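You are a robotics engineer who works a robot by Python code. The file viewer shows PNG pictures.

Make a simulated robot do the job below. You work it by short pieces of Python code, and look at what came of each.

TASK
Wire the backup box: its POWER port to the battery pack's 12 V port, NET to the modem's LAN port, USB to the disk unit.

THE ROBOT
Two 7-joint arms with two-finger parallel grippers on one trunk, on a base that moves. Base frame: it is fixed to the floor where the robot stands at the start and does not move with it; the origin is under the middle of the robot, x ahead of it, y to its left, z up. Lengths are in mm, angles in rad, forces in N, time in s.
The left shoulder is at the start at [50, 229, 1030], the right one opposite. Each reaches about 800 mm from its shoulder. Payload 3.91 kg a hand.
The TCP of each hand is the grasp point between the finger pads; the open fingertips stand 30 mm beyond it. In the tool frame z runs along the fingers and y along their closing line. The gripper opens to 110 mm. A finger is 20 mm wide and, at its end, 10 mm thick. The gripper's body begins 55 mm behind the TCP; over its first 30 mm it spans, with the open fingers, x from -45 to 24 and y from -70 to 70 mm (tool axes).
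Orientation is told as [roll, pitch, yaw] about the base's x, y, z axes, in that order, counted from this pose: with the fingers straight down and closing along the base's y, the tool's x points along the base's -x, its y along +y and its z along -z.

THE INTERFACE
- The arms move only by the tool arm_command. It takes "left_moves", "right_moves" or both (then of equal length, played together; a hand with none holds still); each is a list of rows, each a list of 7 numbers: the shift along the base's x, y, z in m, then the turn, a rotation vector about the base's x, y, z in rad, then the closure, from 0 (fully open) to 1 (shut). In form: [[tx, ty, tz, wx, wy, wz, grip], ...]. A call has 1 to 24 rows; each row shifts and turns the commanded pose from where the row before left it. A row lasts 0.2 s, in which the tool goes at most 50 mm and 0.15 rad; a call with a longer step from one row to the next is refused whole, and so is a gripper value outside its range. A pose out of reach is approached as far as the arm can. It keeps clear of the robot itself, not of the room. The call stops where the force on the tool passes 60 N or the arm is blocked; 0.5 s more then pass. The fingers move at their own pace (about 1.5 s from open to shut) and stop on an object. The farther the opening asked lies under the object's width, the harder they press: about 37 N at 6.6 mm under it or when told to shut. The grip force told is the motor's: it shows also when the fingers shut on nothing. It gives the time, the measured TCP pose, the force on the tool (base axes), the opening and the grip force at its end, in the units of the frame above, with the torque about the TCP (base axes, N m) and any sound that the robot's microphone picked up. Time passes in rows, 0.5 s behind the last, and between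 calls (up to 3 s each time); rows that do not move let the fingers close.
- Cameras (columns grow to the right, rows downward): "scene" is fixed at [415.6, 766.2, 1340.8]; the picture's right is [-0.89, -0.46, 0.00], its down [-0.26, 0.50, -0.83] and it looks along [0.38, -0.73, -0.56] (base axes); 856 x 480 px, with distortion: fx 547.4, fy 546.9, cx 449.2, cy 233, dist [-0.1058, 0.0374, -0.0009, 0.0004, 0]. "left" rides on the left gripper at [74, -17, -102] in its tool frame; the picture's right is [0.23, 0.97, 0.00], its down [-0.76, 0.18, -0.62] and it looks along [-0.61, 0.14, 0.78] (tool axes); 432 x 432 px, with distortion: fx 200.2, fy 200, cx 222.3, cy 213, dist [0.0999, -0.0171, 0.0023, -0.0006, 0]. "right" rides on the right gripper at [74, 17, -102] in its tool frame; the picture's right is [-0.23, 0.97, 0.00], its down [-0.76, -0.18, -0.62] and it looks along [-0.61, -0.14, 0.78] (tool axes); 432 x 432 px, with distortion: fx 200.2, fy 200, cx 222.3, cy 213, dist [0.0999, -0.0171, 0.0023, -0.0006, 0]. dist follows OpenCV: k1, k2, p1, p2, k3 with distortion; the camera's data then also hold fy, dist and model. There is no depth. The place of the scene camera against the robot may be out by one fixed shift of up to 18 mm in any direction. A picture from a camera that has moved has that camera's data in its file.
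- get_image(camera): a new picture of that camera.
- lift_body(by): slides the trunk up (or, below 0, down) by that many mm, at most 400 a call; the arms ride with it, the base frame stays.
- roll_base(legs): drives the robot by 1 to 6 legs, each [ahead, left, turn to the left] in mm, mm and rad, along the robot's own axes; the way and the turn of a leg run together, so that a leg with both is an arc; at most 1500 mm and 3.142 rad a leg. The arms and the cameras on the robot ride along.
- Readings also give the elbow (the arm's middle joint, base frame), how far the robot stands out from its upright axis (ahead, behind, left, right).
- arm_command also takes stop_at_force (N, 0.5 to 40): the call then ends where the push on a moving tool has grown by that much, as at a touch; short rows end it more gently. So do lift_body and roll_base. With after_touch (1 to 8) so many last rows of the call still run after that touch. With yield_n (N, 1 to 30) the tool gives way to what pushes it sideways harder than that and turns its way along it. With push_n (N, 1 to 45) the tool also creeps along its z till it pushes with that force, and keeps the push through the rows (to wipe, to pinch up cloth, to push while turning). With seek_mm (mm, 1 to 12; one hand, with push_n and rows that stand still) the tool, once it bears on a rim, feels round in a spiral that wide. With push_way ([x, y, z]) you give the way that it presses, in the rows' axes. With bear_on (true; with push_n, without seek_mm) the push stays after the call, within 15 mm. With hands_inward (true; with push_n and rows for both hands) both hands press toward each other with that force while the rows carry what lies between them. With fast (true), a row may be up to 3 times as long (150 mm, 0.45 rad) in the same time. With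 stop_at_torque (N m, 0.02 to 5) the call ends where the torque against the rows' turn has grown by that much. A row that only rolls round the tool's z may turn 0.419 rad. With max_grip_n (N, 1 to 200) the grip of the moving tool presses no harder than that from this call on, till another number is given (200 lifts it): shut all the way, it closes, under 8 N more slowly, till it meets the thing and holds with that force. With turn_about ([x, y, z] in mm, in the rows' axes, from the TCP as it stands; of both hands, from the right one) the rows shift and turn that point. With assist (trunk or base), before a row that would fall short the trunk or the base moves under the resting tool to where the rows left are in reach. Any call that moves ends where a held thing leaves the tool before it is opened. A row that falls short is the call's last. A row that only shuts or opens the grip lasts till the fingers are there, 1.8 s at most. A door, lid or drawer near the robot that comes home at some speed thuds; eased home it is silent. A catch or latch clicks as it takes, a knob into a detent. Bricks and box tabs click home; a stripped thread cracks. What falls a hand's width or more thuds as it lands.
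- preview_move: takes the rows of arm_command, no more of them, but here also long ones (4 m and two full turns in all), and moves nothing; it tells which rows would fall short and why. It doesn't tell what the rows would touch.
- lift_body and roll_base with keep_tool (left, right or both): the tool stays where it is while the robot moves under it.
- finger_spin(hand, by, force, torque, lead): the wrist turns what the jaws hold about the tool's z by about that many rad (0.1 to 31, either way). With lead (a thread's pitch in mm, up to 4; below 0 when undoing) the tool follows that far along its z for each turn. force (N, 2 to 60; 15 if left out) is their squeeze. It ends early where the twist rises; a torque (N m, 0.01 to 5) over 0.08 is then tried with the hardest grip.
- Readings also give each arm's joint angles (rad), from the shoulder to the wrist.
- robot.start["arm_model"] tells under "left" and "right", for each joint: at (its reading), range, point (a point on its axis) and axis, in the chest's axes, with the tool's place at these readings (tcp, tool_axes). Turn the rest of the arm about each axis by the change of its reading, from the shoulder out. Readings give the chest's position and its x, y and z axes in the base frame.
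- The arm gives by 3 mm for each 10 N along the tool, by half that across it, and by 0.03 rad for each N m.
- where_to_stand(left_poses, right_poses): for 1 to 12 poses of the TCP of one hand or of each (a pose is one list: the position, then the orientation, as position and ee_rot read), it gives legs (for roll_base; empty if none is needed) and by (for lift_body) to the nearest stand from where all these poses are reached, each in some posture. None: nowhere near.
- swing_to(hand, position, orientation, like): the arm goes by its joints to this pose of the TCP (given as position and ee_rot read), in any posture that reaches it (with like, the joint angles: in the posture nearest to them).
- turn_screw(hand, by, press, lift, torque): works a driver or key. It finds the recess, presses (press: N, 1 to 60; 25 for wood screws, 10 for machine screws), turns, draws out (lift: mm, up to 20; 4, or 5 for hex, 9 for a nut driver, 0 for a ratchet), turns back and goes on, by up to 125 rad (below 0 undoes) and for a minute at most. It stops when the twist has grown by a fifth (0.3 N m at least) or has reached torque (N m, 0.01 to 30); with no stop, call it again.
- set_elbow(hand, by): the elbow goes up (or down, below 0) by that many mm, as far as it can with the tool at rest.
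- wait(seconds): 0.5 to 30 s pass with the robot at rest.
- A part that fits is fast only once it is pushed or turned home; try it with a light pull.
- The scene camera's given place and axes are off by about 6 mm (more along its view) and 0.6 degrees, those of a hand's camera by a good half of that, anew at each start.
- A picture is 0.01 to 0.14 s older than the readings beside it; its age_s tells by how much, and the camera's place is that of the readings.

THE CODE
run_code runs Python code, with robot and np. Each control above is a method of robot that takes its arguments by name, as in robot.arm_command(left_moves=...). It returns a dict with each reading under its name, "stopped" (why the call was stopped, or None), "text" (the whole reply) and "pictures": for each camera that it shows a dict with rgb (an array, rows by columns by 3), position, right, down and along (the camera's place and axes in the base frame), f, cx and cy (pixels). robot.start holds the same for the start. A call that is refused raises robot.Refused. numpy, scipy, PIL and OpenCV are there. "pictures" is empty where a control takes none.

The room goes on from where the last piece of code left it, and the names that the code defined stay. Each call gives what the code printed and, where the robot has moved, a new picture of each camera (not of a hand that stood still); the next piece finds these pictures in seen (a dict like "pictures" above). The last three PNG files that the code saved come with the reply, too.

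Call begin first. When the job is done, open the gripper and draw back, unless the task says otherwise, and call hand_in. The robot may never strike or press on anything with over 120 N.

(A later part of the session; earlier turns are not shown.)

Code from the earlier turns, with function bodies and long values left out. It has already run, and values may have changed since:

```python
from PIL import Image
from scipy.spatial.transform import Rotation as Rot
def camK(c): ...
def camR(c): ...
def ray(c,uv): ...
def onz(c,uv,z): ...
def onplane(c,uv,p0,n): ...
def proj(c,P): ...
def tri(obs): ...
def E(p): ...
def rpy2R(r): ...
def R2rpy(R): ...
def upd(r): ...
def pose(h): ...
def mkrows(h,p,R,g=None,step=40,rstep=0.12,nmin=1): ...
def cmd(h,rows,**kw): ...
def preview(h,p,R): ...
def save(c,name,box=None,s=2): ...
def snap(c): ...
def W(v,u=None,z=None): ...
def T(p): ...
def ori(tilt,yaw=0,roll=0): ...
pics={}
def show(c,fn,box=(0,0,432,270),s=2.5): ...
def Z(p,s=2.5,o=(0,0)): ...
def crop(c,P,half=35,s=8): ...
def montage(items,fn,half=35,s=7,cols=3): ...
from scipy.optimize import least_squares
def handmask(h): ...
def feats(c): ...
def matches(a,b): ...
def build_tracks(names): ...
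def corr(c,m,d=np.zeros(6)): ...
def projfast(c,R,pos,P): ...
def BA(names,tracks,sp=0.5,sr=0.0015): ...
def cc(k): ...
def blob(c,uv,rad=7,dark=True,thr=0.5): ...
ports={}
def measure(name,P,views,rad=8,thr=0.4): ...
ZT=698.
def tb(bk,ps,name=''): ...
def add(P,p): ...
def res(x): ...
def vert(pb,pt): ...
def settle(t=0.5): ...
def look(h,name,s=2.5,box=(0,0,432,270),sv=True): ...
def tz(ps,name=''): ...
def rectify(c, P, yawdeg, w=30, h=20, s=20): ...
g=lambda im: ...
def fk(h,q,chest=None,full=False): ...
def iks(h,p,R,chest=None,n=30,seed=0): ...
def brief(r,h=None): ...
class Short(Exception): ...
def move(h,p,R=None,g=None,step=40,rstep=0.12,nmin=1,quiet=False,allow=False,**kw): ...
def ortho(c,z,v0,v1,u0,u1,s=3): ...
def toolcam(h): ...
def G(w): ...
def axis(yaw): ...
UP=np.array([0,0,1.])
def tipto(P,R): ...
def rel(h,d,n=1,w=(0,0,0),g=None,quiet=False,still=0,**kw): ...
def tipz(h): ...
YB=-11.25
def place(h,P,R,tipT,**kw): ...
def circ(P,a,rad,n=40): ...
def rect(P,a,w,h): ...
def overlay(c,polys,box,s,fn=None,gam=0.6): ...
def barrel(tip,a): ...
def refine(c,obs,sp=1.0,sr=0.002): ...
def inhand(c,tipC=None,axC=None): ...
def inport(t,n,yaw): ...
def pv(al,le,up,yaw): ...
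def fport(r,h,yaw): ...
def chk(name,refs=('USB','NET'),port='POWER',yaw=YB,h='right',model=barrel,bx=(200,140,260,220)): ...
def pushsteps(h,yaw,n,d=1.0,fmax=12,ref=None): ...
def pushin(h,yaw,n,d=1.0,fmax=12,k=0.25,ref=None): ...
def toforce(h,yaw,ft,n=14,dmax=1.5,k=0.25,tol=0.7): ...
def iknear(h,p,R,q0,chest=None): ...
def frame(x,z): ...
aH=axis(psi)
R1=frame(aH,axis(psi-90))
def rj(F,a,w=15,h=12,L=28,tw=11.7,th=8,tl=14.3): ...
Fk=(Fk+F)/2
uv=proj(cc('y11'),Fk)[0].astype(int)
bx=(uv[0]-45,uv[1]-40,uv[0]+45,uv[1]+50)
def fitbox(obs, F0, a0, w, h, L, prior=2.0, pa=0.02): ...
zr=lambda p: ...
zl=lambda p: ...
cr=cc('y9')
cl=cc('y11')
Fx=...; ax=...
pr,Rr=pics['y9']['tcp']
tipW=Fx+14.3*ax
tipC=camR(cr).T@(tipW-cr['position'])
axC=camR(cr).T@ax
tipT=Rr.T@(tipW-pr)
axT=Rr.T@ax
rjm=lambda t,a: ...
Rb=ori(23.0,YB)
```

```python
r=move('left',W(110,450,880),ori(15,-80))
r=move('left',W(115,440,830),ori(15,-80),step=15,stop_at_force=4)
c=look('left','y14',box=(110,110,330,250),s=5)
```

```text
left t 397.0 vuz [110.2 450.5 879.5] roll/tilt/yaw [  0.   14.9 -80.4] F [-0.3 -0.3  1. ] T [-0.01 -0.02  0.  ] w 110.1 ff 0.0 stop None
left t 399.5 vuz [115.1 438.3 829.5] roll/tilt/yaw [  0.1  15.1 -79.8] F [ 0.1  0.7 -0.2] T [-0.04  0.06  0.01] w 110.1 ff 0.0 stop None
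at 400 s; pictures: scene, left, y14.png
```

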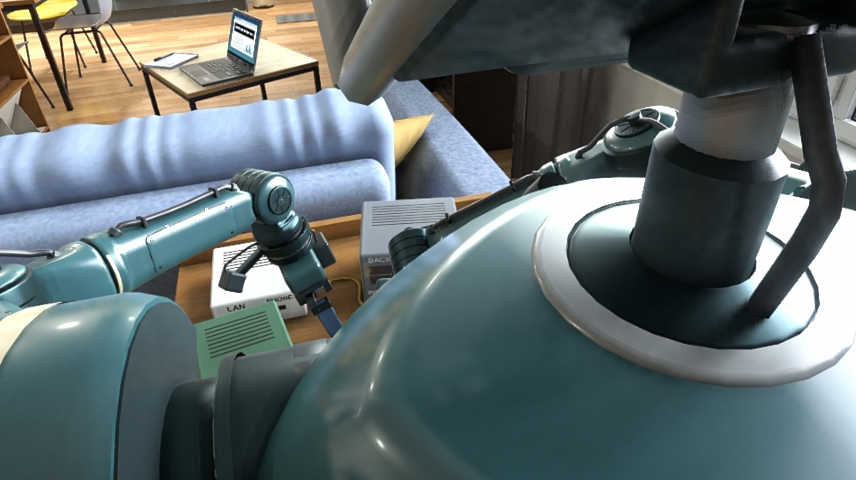

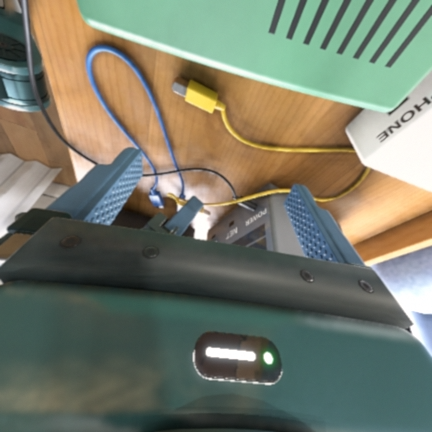

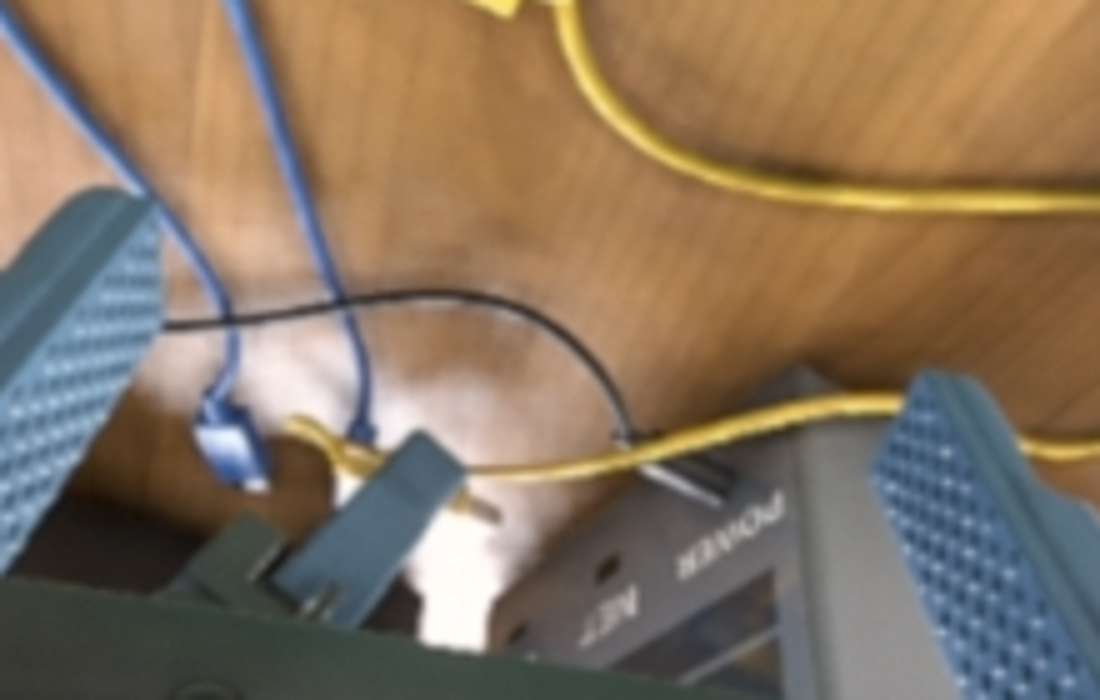

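```python
def chk(name,refs=('USB',),port='NET',yaw=YB,h='right',model=None,bx=(195,140,265,225),pw=(12.2,8.3),s=11):
    look(h,name,sv=False); c=cc(name); obs=[(ports[n],blob(c,proj(c,ports[n])[0],11,thr=.5)) for n in refs]
    c2=refine(c,obs) if refs else c
    t,a=inhand(c2,tipC,axC); t0,_=inhand(c,tipC,axC)
    print(name,'resid',[np.round(np.array(uv)-proj(c,P)[0],2) for P,uv in obs],'tip rel',inport(t,port,yaw),'unrefined',inport(t0,port,yaw),'axis deg',np.round(np.degrees([a@axis(yaw+90),a[2]]),1))
    return overlay(c2,model(t,a)+[(rect(ports[port],axis(yaw),*pw),(0,255,0))],bx,s,name+'.png')
r=place('right',ports['NET']-12*axis(YB),Rb,tipT,step=4,stop_at_force=3)
kw=dict(model=rjm)
chk('y15',**kw)
c=look('left','y16',box=(110,110,330,250),s=5)
```

```text
right t 401.9 vuz [140.5 294.5 752.2] roll/tilt/yaw [  0.1  22.9 -10.9] F [ 0.1  0.  -1.3] T [ 0.01 -0.04  0.03] w 14.9 ff 37.2 stop None
y15 resid [array([-2.68,  0.98])] tip rel [-11.567   1.605  -1.223] unrefined [-12.053  -0.699  -0.466] axis deg [ 0.  -0.1]
at 403 s; pictures: scene, right, y15.png, y16.png
```

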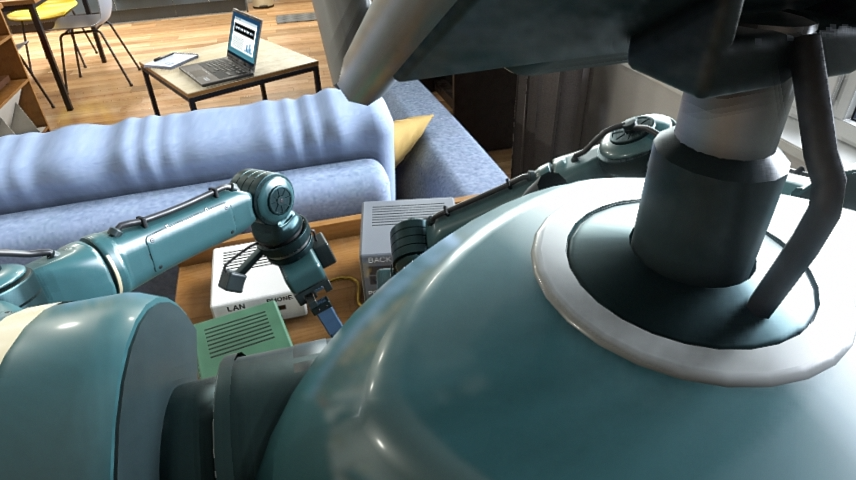

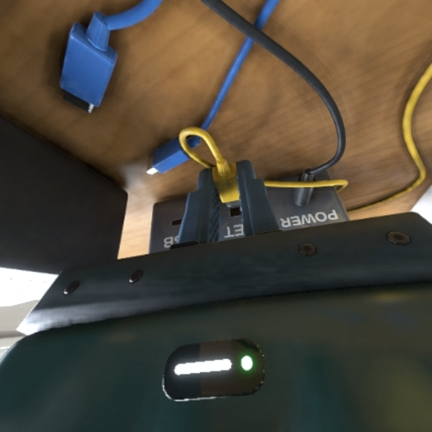

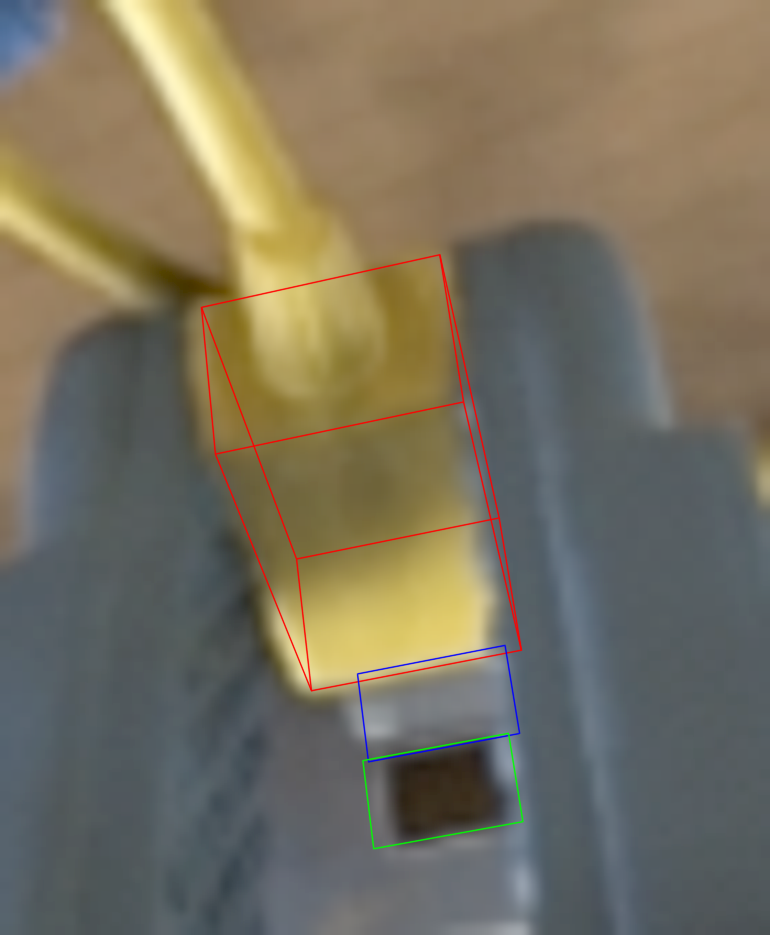

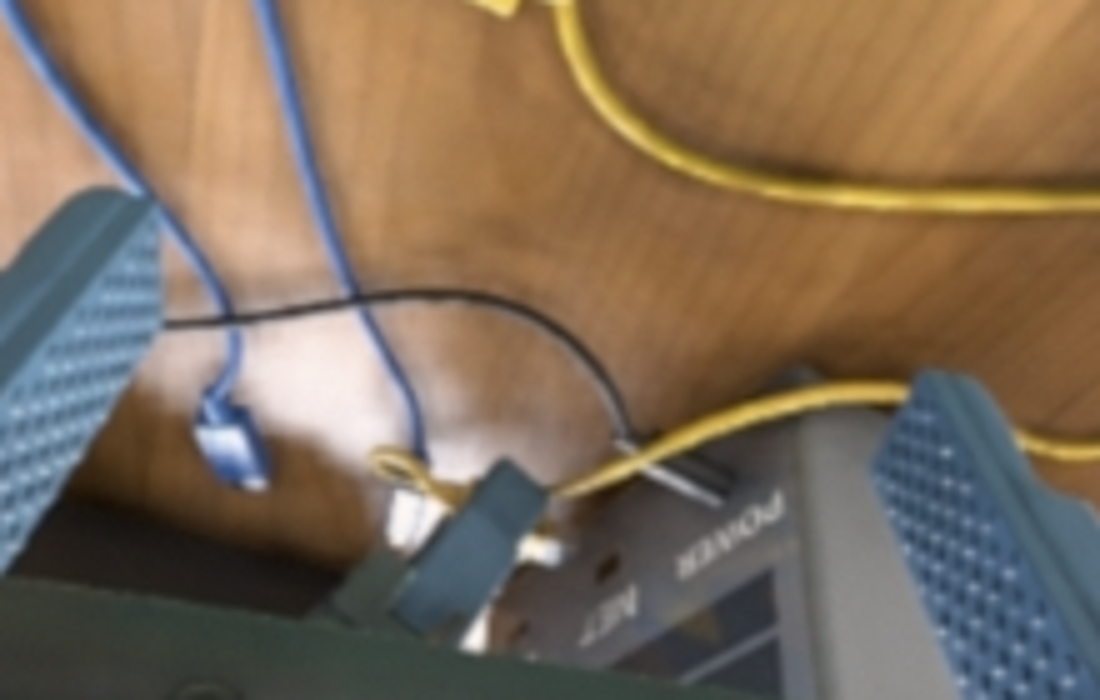

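```python
r=rel('right',pv(8,1.0,0.7,YB),n=5,stop_at_force=3)
kw=dict(model=rjm,refs=())
chk('y17',**kw)
```

```text
right t 404.3 vuz [148.3 293.4 753.3] roll/tilt/yaw [  0.   22.8 -11.1] F [-0.8  0.8  0.4] T [ 0.01  0.04 -0.01] w 14.9 ff 37.2 stop None
y17 resid [] tip rel [-2.725  1.367 -0.648] unrefined [-2.725  1.367 -0.648] axis deg [ 0.1 -0.1]
at 405 s; pictures: scene, right, y17.png
```

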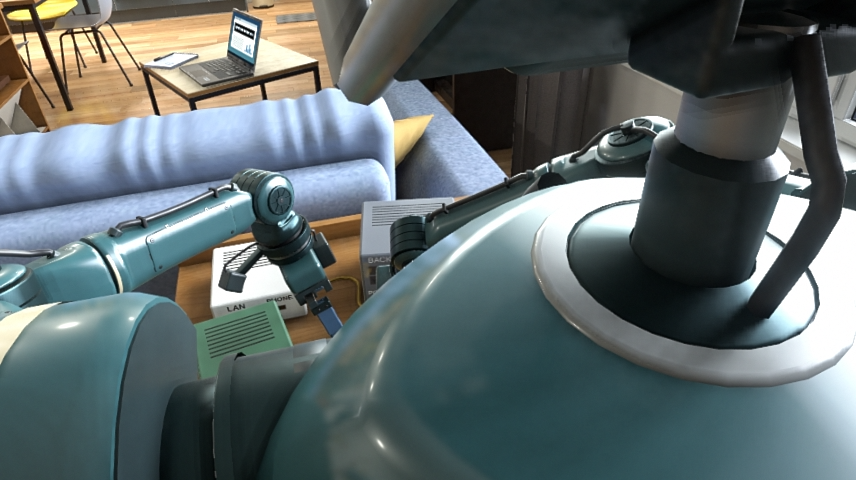

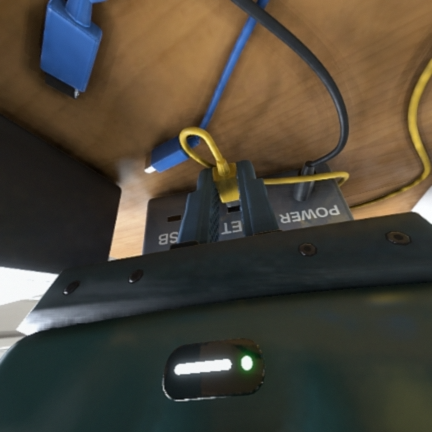

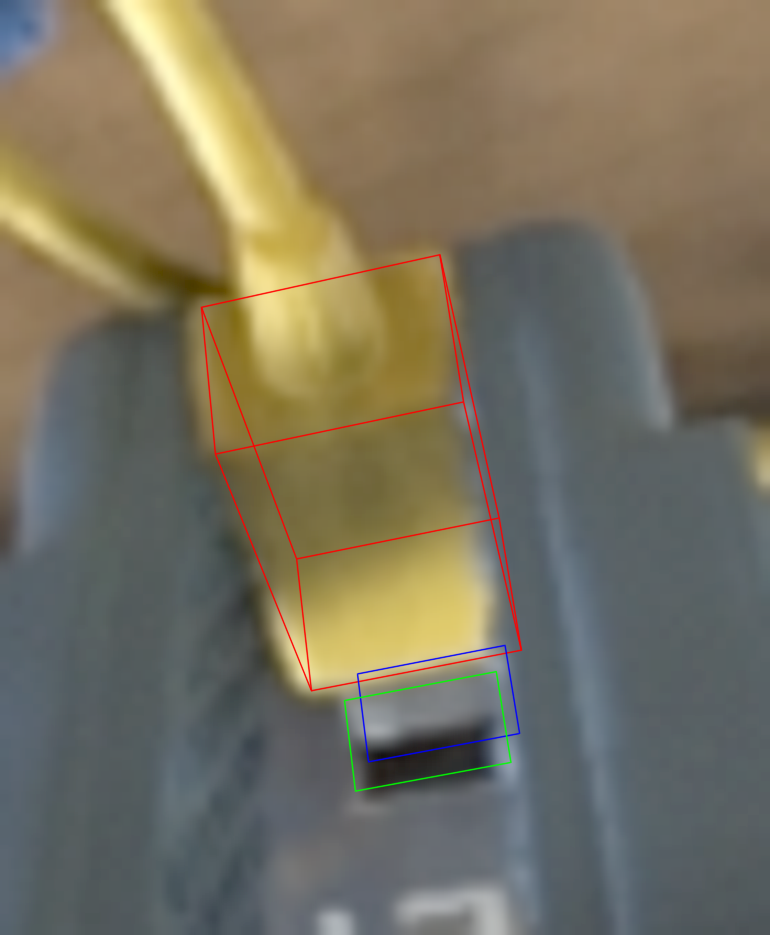

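```python
r=rel('right',pv(0.5,-0.2,0.6,YB),n=1,quiet=True)
p0=pose('right')[0]
r=rel('right',pv(14,0,0,YB),n=18,stop_at_force=3); print(fport(r,'right',YB),(pose('right')[0]-p0)@axis(YB))
chk('y18',**kw)
pushin('right',YB,5,d=1.0,fmax=7)
chk('y19',**kw)
```

```text
right t 409.0 vuz [158.1 292.3 753.8] roll/tilt/yaw [  0.1  22.9 -11. ] F [ 0.1 -0.8  0. ] T [ 0.01  0.05 -0.02] w 14.9 ff 37.0 stop stopped in row 16 (right hand): the force on the tool changed by as much as was asked; the commanded pose now lies on the row's line, as far along as the tool got
   !! stopped in row 16 (right hand): the force on the tool changed by as much as was asked; the commanded pose now lies on the row's line, as far along as the tool got
[ 0.3 -0.8  0. ] 9.845342869669645
y18 resid [] tip rel [7.09  0.461 0.223] unrefined [7.09  0.461 0.223] axis deg [-0.1 -0. ]
0 d [-0.   0.1  0. ] F [-3.  -1.5  0.7] T [-0.06  0.05 -0.1 ] []
1 d [0.3 0.1 0. ] F [-3.3 -0.8  0.3] T [-0.05  0.07 -0.02] []
2 d [ 0.7  0.4 -0.9] F [-3.5 -1.1  0.2] T [-0.02  0.1  -0.02] []
3 d [ 1.1  0.4 -0.7] F [-4.2 -0.8  0. ] T [ 0.01  0.12 -0.05] []
4 d [ 2.5  0.7 -0.5] F [-4.1 -0.5 -0.6] T [-0.02  0.1  -0.06] []
y19 resid [] tip rel [ 8.471  0.971 -1.248] unrefined [ 8.471  0.971 -1.248] axis deg [ 0.  -0.2]
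at 416 s; pictures: scene, right, y18.png, y19.png
```

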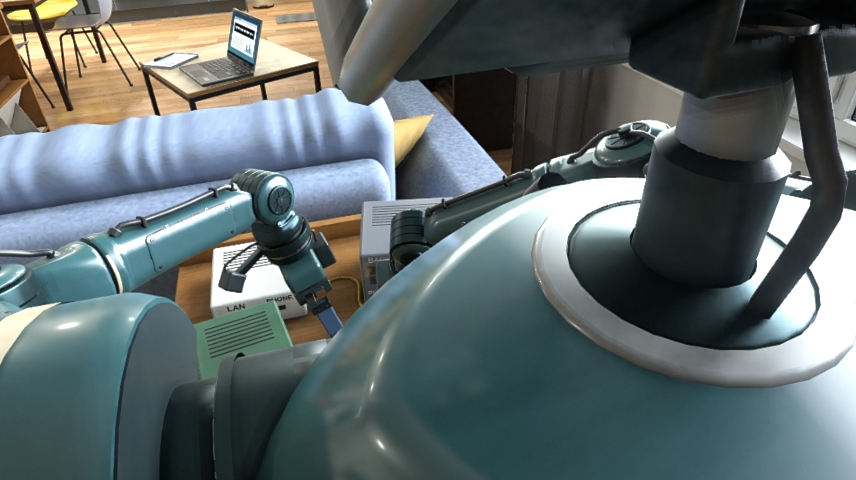

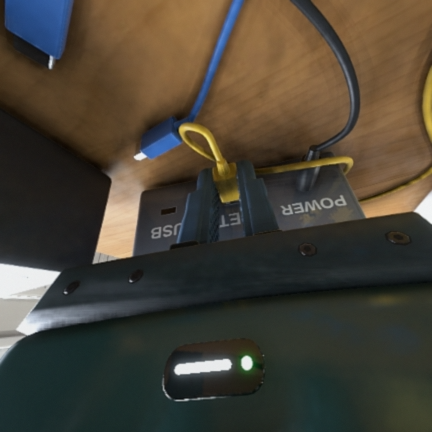

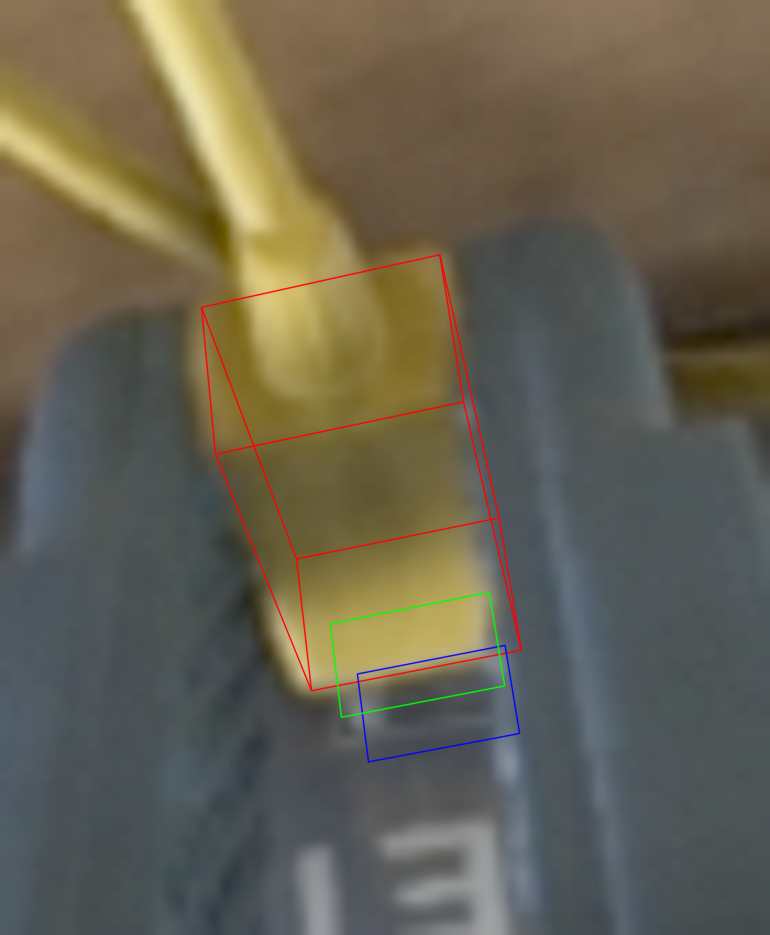

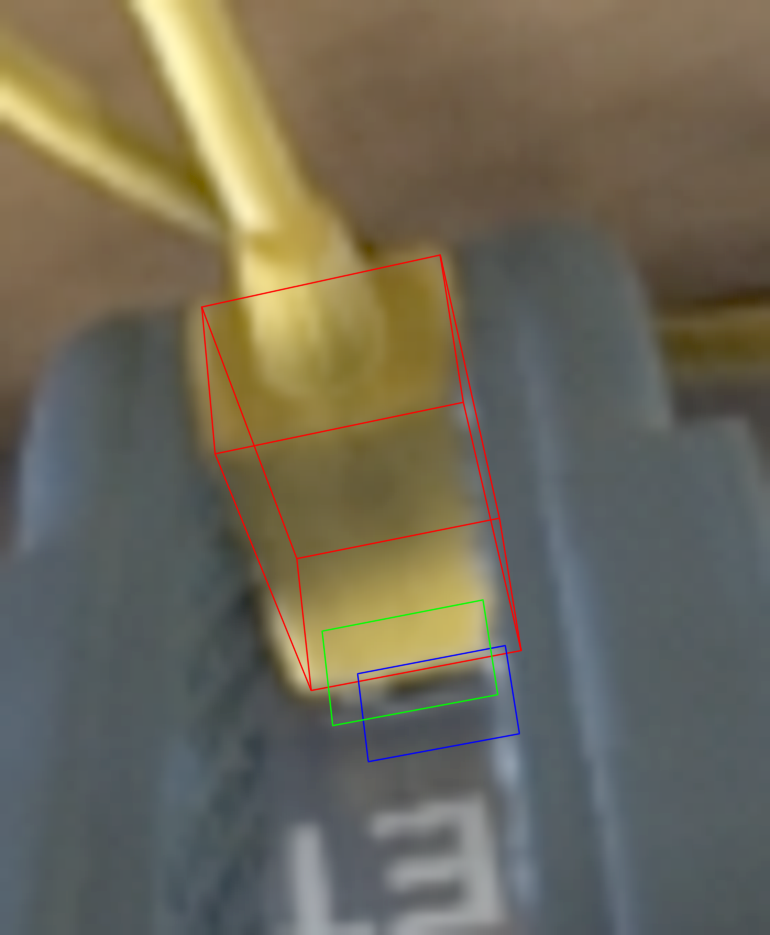

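```python
pushin('right',YB,12,d=1.0,fmax=14)
chk('y20',**kw)
c=look('left','y21',box=(110,110,330,250),s=5)
```

```text
0 d [0.4 0.1 0.2] F [-4.9 -1.6  0.3] T [-0.02  0.16 -0.07] []
1 d [0.4 0.1 0.2] F [-4.6 -1.1  0.6] T [-0.04  0.19 -0.05] []
2 d [ 2.1 -1.5 -0.7] F [-6.5 -0.1 -0.1] T [ 0.03  0.15 -0.03] []
3 d [ 2.5 -1.3 -0.7] F [-6.9 -1.8  0.2] T [-0.05  0.16 -0.07] []
4 d [ 2.1 -0.3 -0.1] F [-9.8 -0.5  0.5] T [-0.03  0.14 -0.06] []
5 d [ 2.2 -0.3  0. ] F [-10.5  -0.3   0.9] T [-0.    0.19 -0.01] []
6 d [ 2.7 -0.3  0. ] F [-10.6  -0.2   0.5] T [-0.05  0.21 -0.04] []
7 d [ 6.6 -0.2  0.5] F [-9.3  0.2 -0.7] T [-0.04  0.22 -0.04] []
8 d [ 7.2 -0.1  0.4] F [-10.   -0.5   1. ] T [-0.04  0.14 -0.02] ['heard: snap']
9 d [ 5.7 -0.4 -0.1] F [-9.3 -2.1 -0.3] T [-0.04  0.19 -0.04] []
10 d [ 5.8 -0.5 -0.1] F [-9.2 -0.7 -0.8] T [ 0.    0.17 -0.04] []
11 d [ 5.9 -0.6 -0.1] F [-12.   -0.4   0. ] T [ 0.02  0.25 -0.01] []
y20 resid [] tip rel [15.541  0.556 -1.138] unrefined [15.541  0.556 -1.138] axis deg [ 0.1 -0.8]
at 430 s; pictures: scene, right, y20.png, y21.png
```

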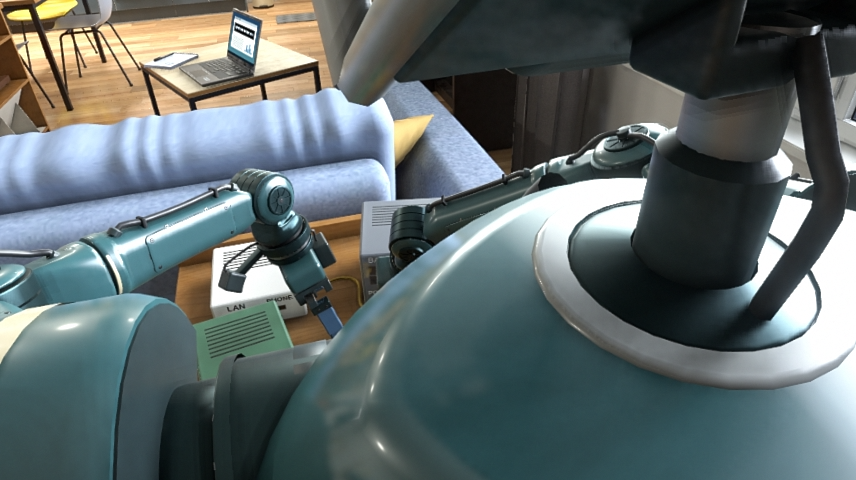

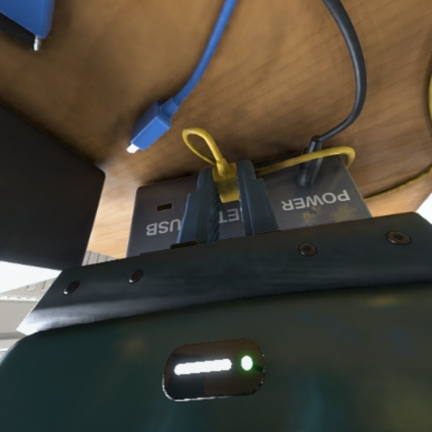

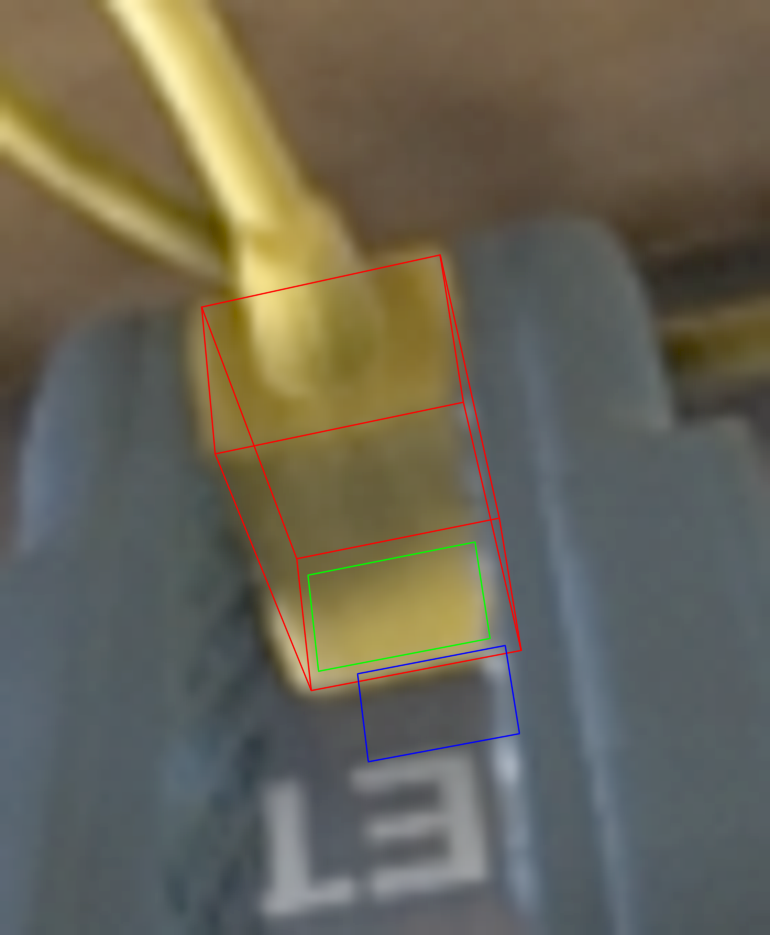

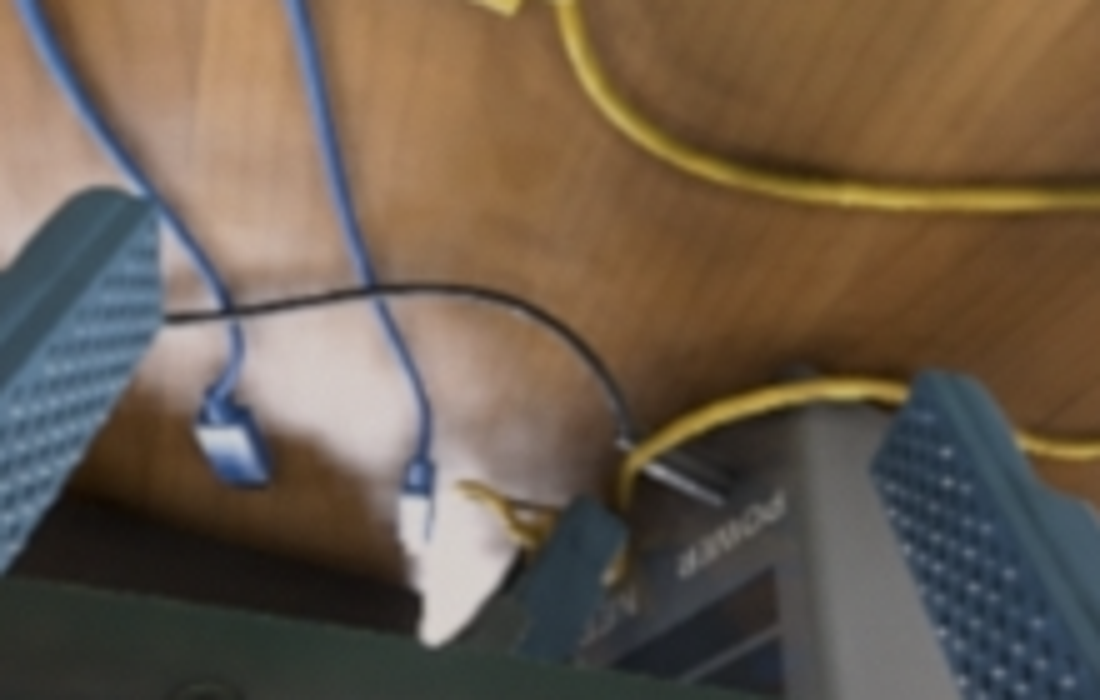

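```python
toforce('right',YB,2.5); chk('y22',**kw)
toforce('right',YB,-5); toforce('right',YB,0)
r=move('left',W(110,470,900),ori(15,-80))
r=move('left',W(40,640,990),ori(10,-20))
r=rel('right',[0,0,0],g=G(28),still=2)
r=rel('right',pv(-12,0,35,YB),n=5,stop_at_force=4)
r=rel('right',pv(-20,0,30,YB),n=2,still=1)
c=look('right','y23')
r=move('right',W(80,370,880),ori(0,0),g=0)
c=look('right','y24')
Image.fromarray(ortho(cc('y24'),ZT+10,-40,280,180,540,3)).save('a.png')
```

```text
[(0.0, [-9.5, -1.0, -0.5]), (-0.1, [-6.4, 0.0, -0.2]), (-0.1, [-3.7, 0.3, 0.3]), (-0.2, [0.3, 3.0, -1.2]), (-0.3, [0.7, 2.9, -0.3]), (-0.3, [0.6, 1.9, 1.0]), (-0.4, [3.4, 0.9, 0.0]), (-0.4, [2.6, 1.2, 0.5])]
y22 resid [] tip rel [17.268  0.24  -1.078] unrefined [17.268  0.24  -1.078] axis deg [0.  0.2]
[(0.1, [-2.5, -0.9, -0.4]), (0.1, [-2.0, -2.1, 0.0]), (0.2, [-5.0, -0.8, -0.4])]
[(0.0, [-3.3, 0.1, 0.7]), (-0.1, [-0.5, -0.0, -0.3])]
left t 447.3 vuz [109.9 470.1 899.6] roll/tilt/yaw [  0.1  15.1 -79.7] F [ 0.3  0.  -0.5] T [-0.01  0.03 -0.01] w 110.1 ff 0.0 stop None
left t 449.5 vuz [ 40.4 639.9 989.3] roll/tilt/yaw [ -0.4   9.7 -20. ] F [-0.3  0.6  0.3] T [-0.02  0.02  0.  ] w 110.1 ff 0.0 stop None
right t 451.1 vuz [166.8 291.3 753.7] roll/tilt/yaw [ -0.2  23.1 -11. ] F [-0.1 -0.   0.2] T [-0.01  0.03  0.  ] w 27.8 ff 0.0 stop None
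right t 453.0 vuz [154.5 294.1 787.8] roll/tilt/yaw [ -0.2  23.2 -11. ] F [-0.4  0.5  1.1] T [ 0.01 -0.04  0.  ] w 27.8 ff 0.1 stop None
right t 453.8 vuz [134.8 296.8 817.5] roll/tilt/yaw [ -0.1  23.2 -11. ] F [-0.4  0.6 -0.4] T [-0.01 -0.02 -0.01] w 27.8 ff 0.2 stop None
right t 455.7 vuz [ 80.9 370.  880.5] roll/tilt/yaw [-0.1 -0.1  0.1] F [-0.5  0.2 -1.1] T [ 0.03 -0.01  0.05] w 109.4 ff 0.0 stop None
at 456 s; pictures: scene, right, left, y23.png, y24.png, a.png
```

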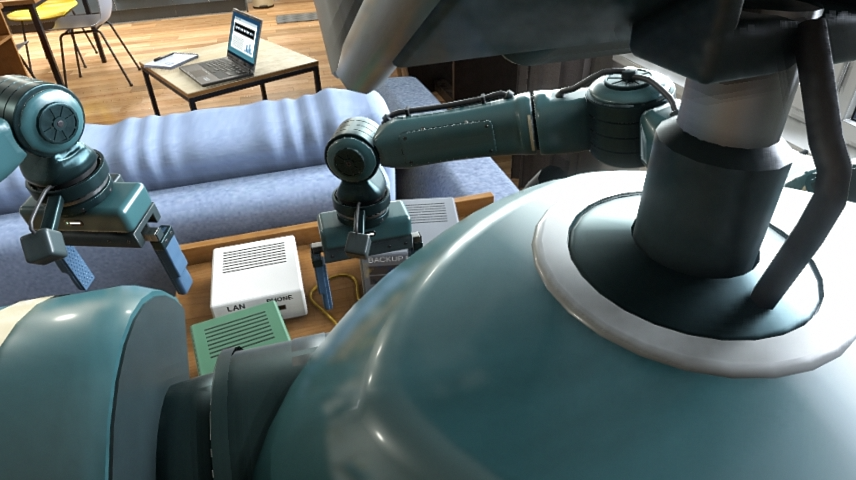

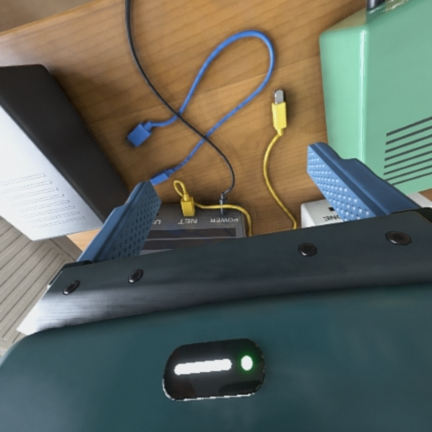

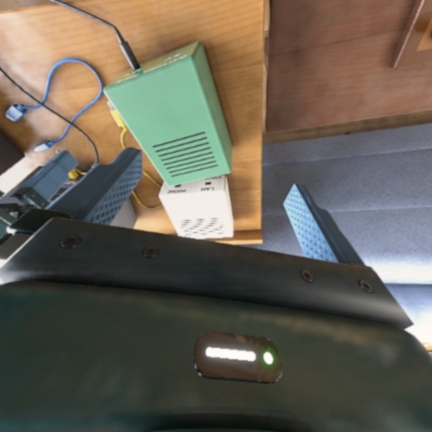

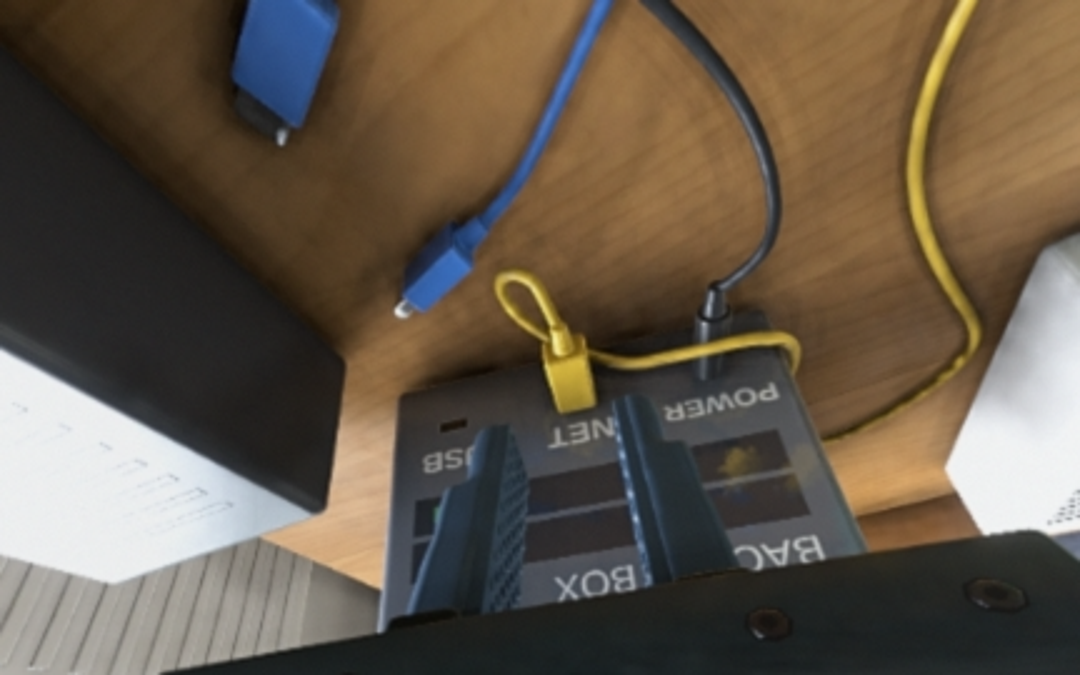

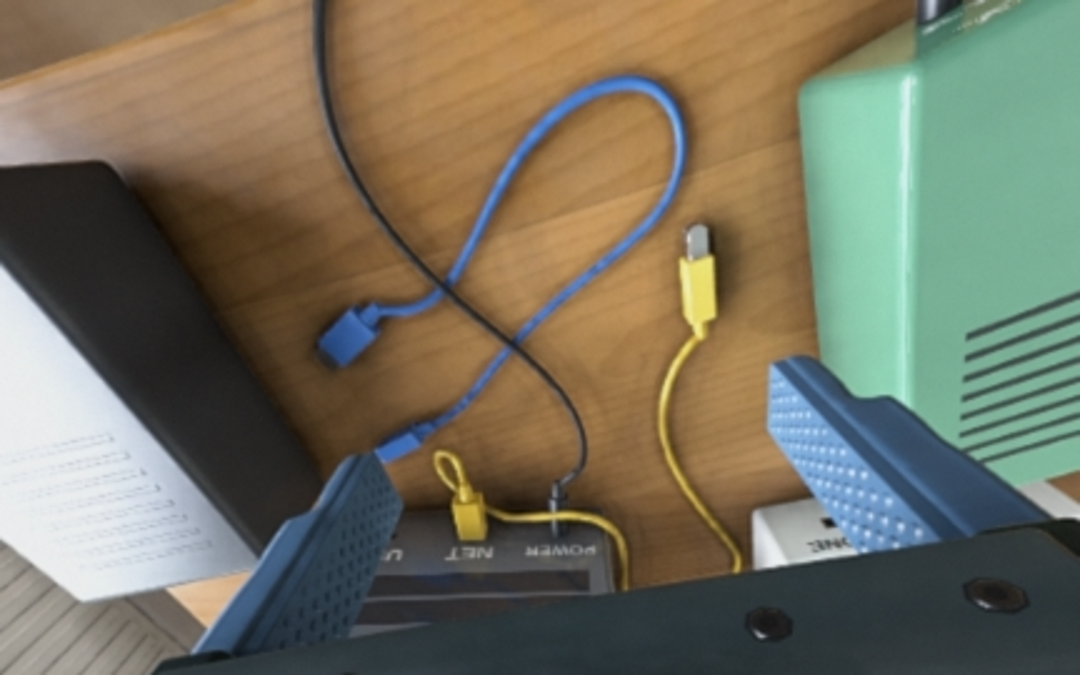

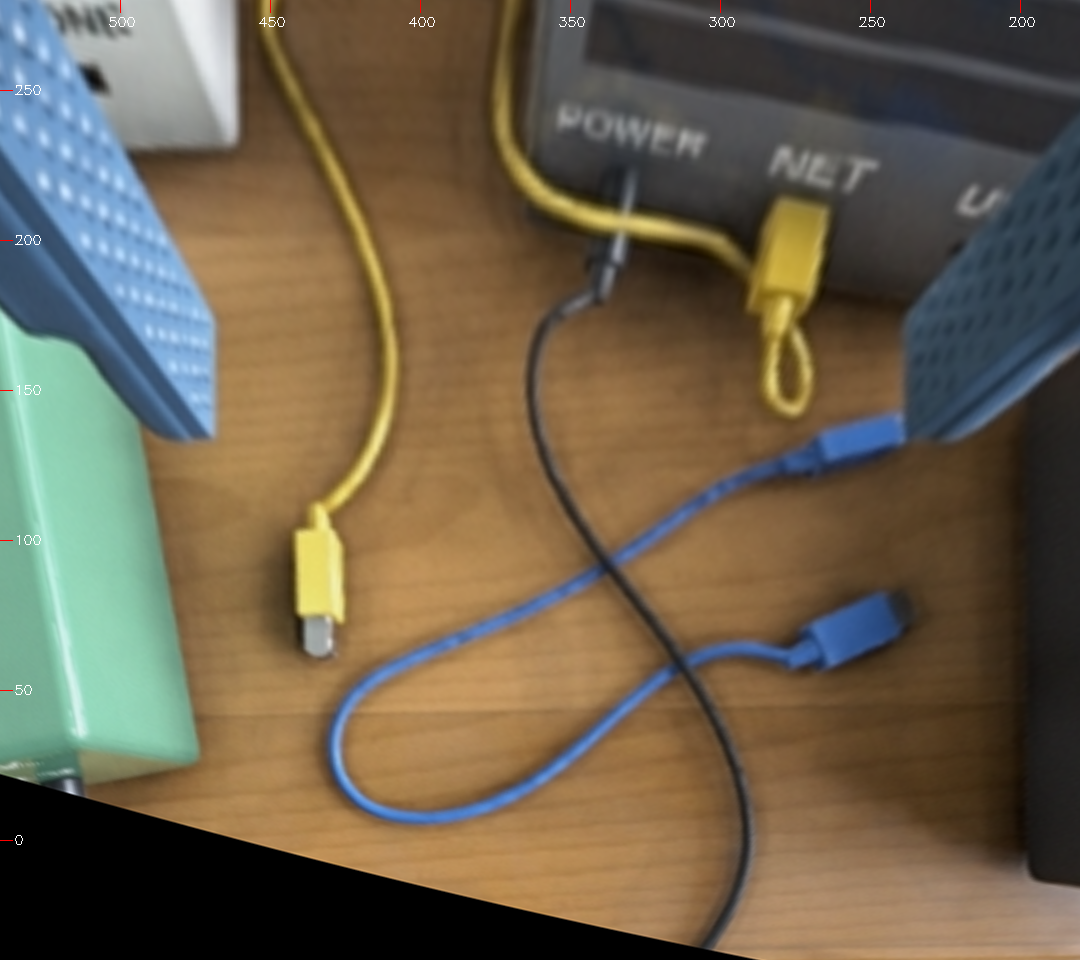

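```python
for k,p in [('l7',(638,285)),('k13',(860,180)),('k13',(465,15)),('l8',(711,415)),('k13',(917,298))]: print(k,T(onz(cc(k),Z(p),ZT)))
Image.fromarray(np.vstack([ortho(cc(k),780,150,260,480,660,5) for k in ('l6','k15')])).save('a.png')
Image.fromarray(np.vstack([ortho(cc(k),730,150,260,480,660,5) for k in ('l6','k15')])).save('b.png')
Image.fromarray(ortho(cc('k27'),705.5,40,140,365,425,10)).save('c.png')
```

```text
l7 [191.426 510.71  698.   ]
k13 [166.545 632.716 698.   ]
k13 [  5.478 601.25  698.   ]
l8 [194.085 510.491 698.   ]
k13 [239.468 610.833 698.   ]
at 456 s; pictures: a.png, b.png, c.png
```

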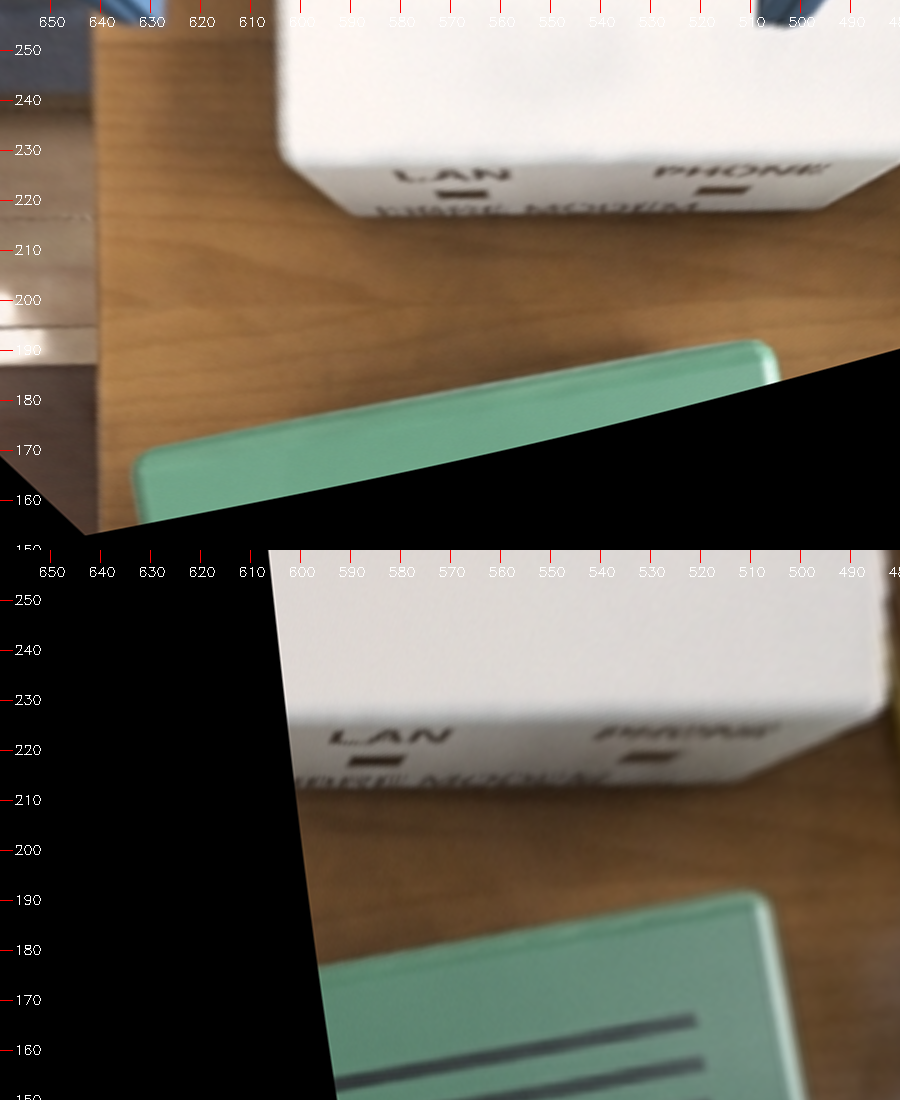

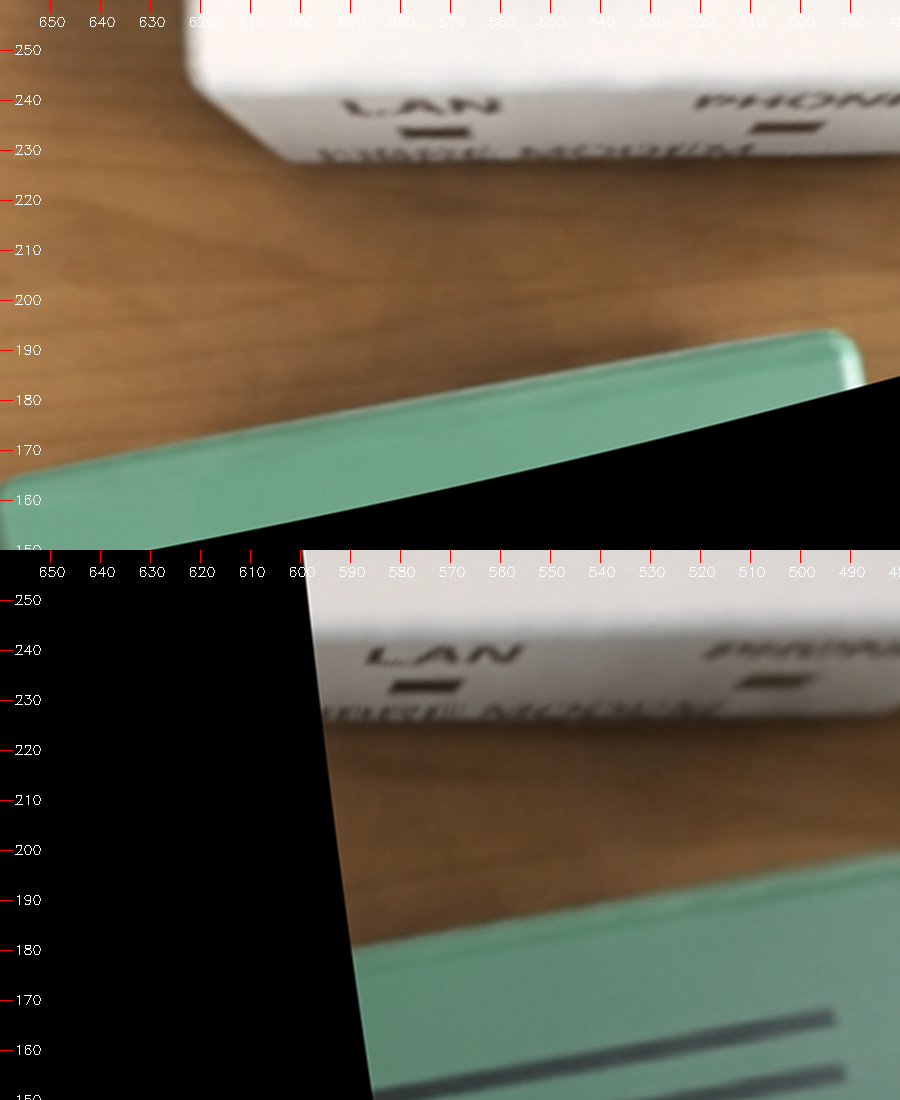

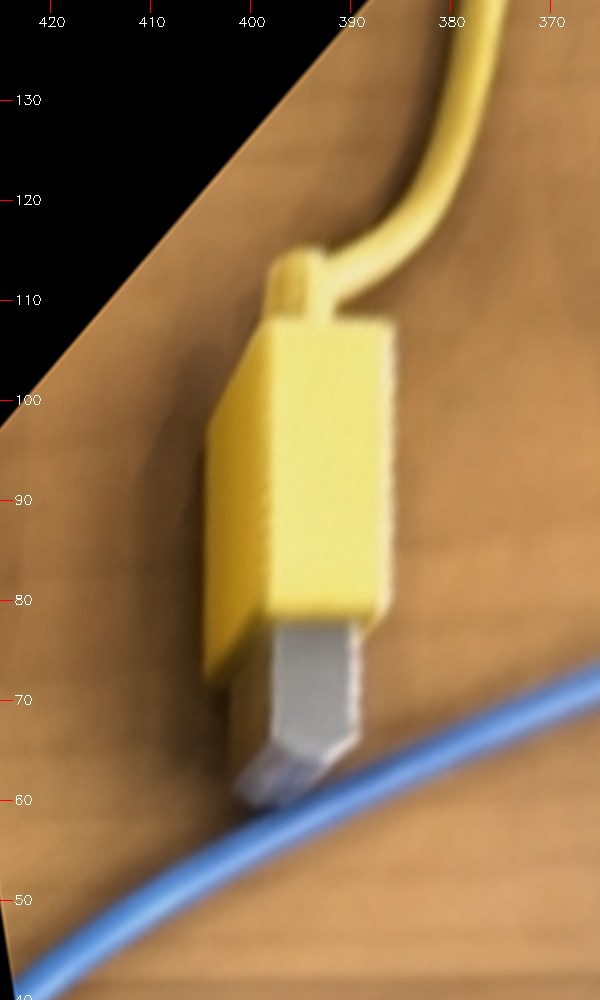

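```python
r=move('right',W(20,200,950),ori(0,0))
r=move('left',W(40,600,950),ori(0,0),g=G(24))
r=upd(robot.roll_base(legs=[[100,0,0]])); brief(r); print(T([*r['robot x, y, heading'][:2],0]))
YM=0.8; Rv=ori(0,YM)
r=move('left',W(212,538,860),Rv)
c=look('left','m1')
r=move('left',W(212,538,800),Rv,step=10,stop_at_force=3)
r=move('left',W(212,538,755),Rv,step=5,stop_at_force=3)
c=look('left','m2')
```

```text
right t 457.7 vuz [ 19.2 200.7 949.8] roll/tilt/yaw [ 0.5 -0.1  0. ] F [0.4 0.2 1. ] T [-0.02 -0.01  0.02] w 109.4 ff 0.0 stop None
left t 458.9 vuz [ 39.5 599.8 949.4] roll/tilt/yaw [ 0.2  0.1 -0. ] F [-0.1 -0.4  0.5] T [-0.    0.03 -0.01] w 23.6 ff 0.1 stop None
left t 460.3 vuz [139.1 598.8 951.3] roll/tilt/yaw [ 0.   0.1 -0.1] F [1.5 0.5 0. ] T [-0.01  0.01  0.03] w 23.6 ff 0.0 stop None
right t 460.3 vuz [119.7 201.2 949.3] roll/tilt/yaw [ 0.2 -0.3 -0. ] F [0.2 0.5 0.2] T [ 0.01 -0.05 -0.02] w 109.4 ff 0.0 stop None
[-314.097  322.441    0.   ]
left t 461.6 vuz [213.1 539.  858.6] roll/tilt/yaw [-0.1 -0.1  0.8] F [0.1 0.6 0.3] T [ 0.04 -0.02 -0.02] w 23.6 ff 0.0 stop None
left t 464.9 vuz [209.4 539.5 800.3] roll/tilt/yaw [-0.2  0.1  0.8] F [ 0.4 -0.6 -0.9] T [-0.03 -0.   -0.01] w 23.6 ff 0.0 stop None
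left t 467.3 vuz [214.2 538.  754.4] roll/tilt/yaw [ 0.2 -0.2  0.7] F [-0.4 -0.6 -0.2] T [-0.04  0.01  0.03] w 23.6 ff 0.0 stop None
at 468 s; pictures: scene, right, left, m1.png, m2.png
```

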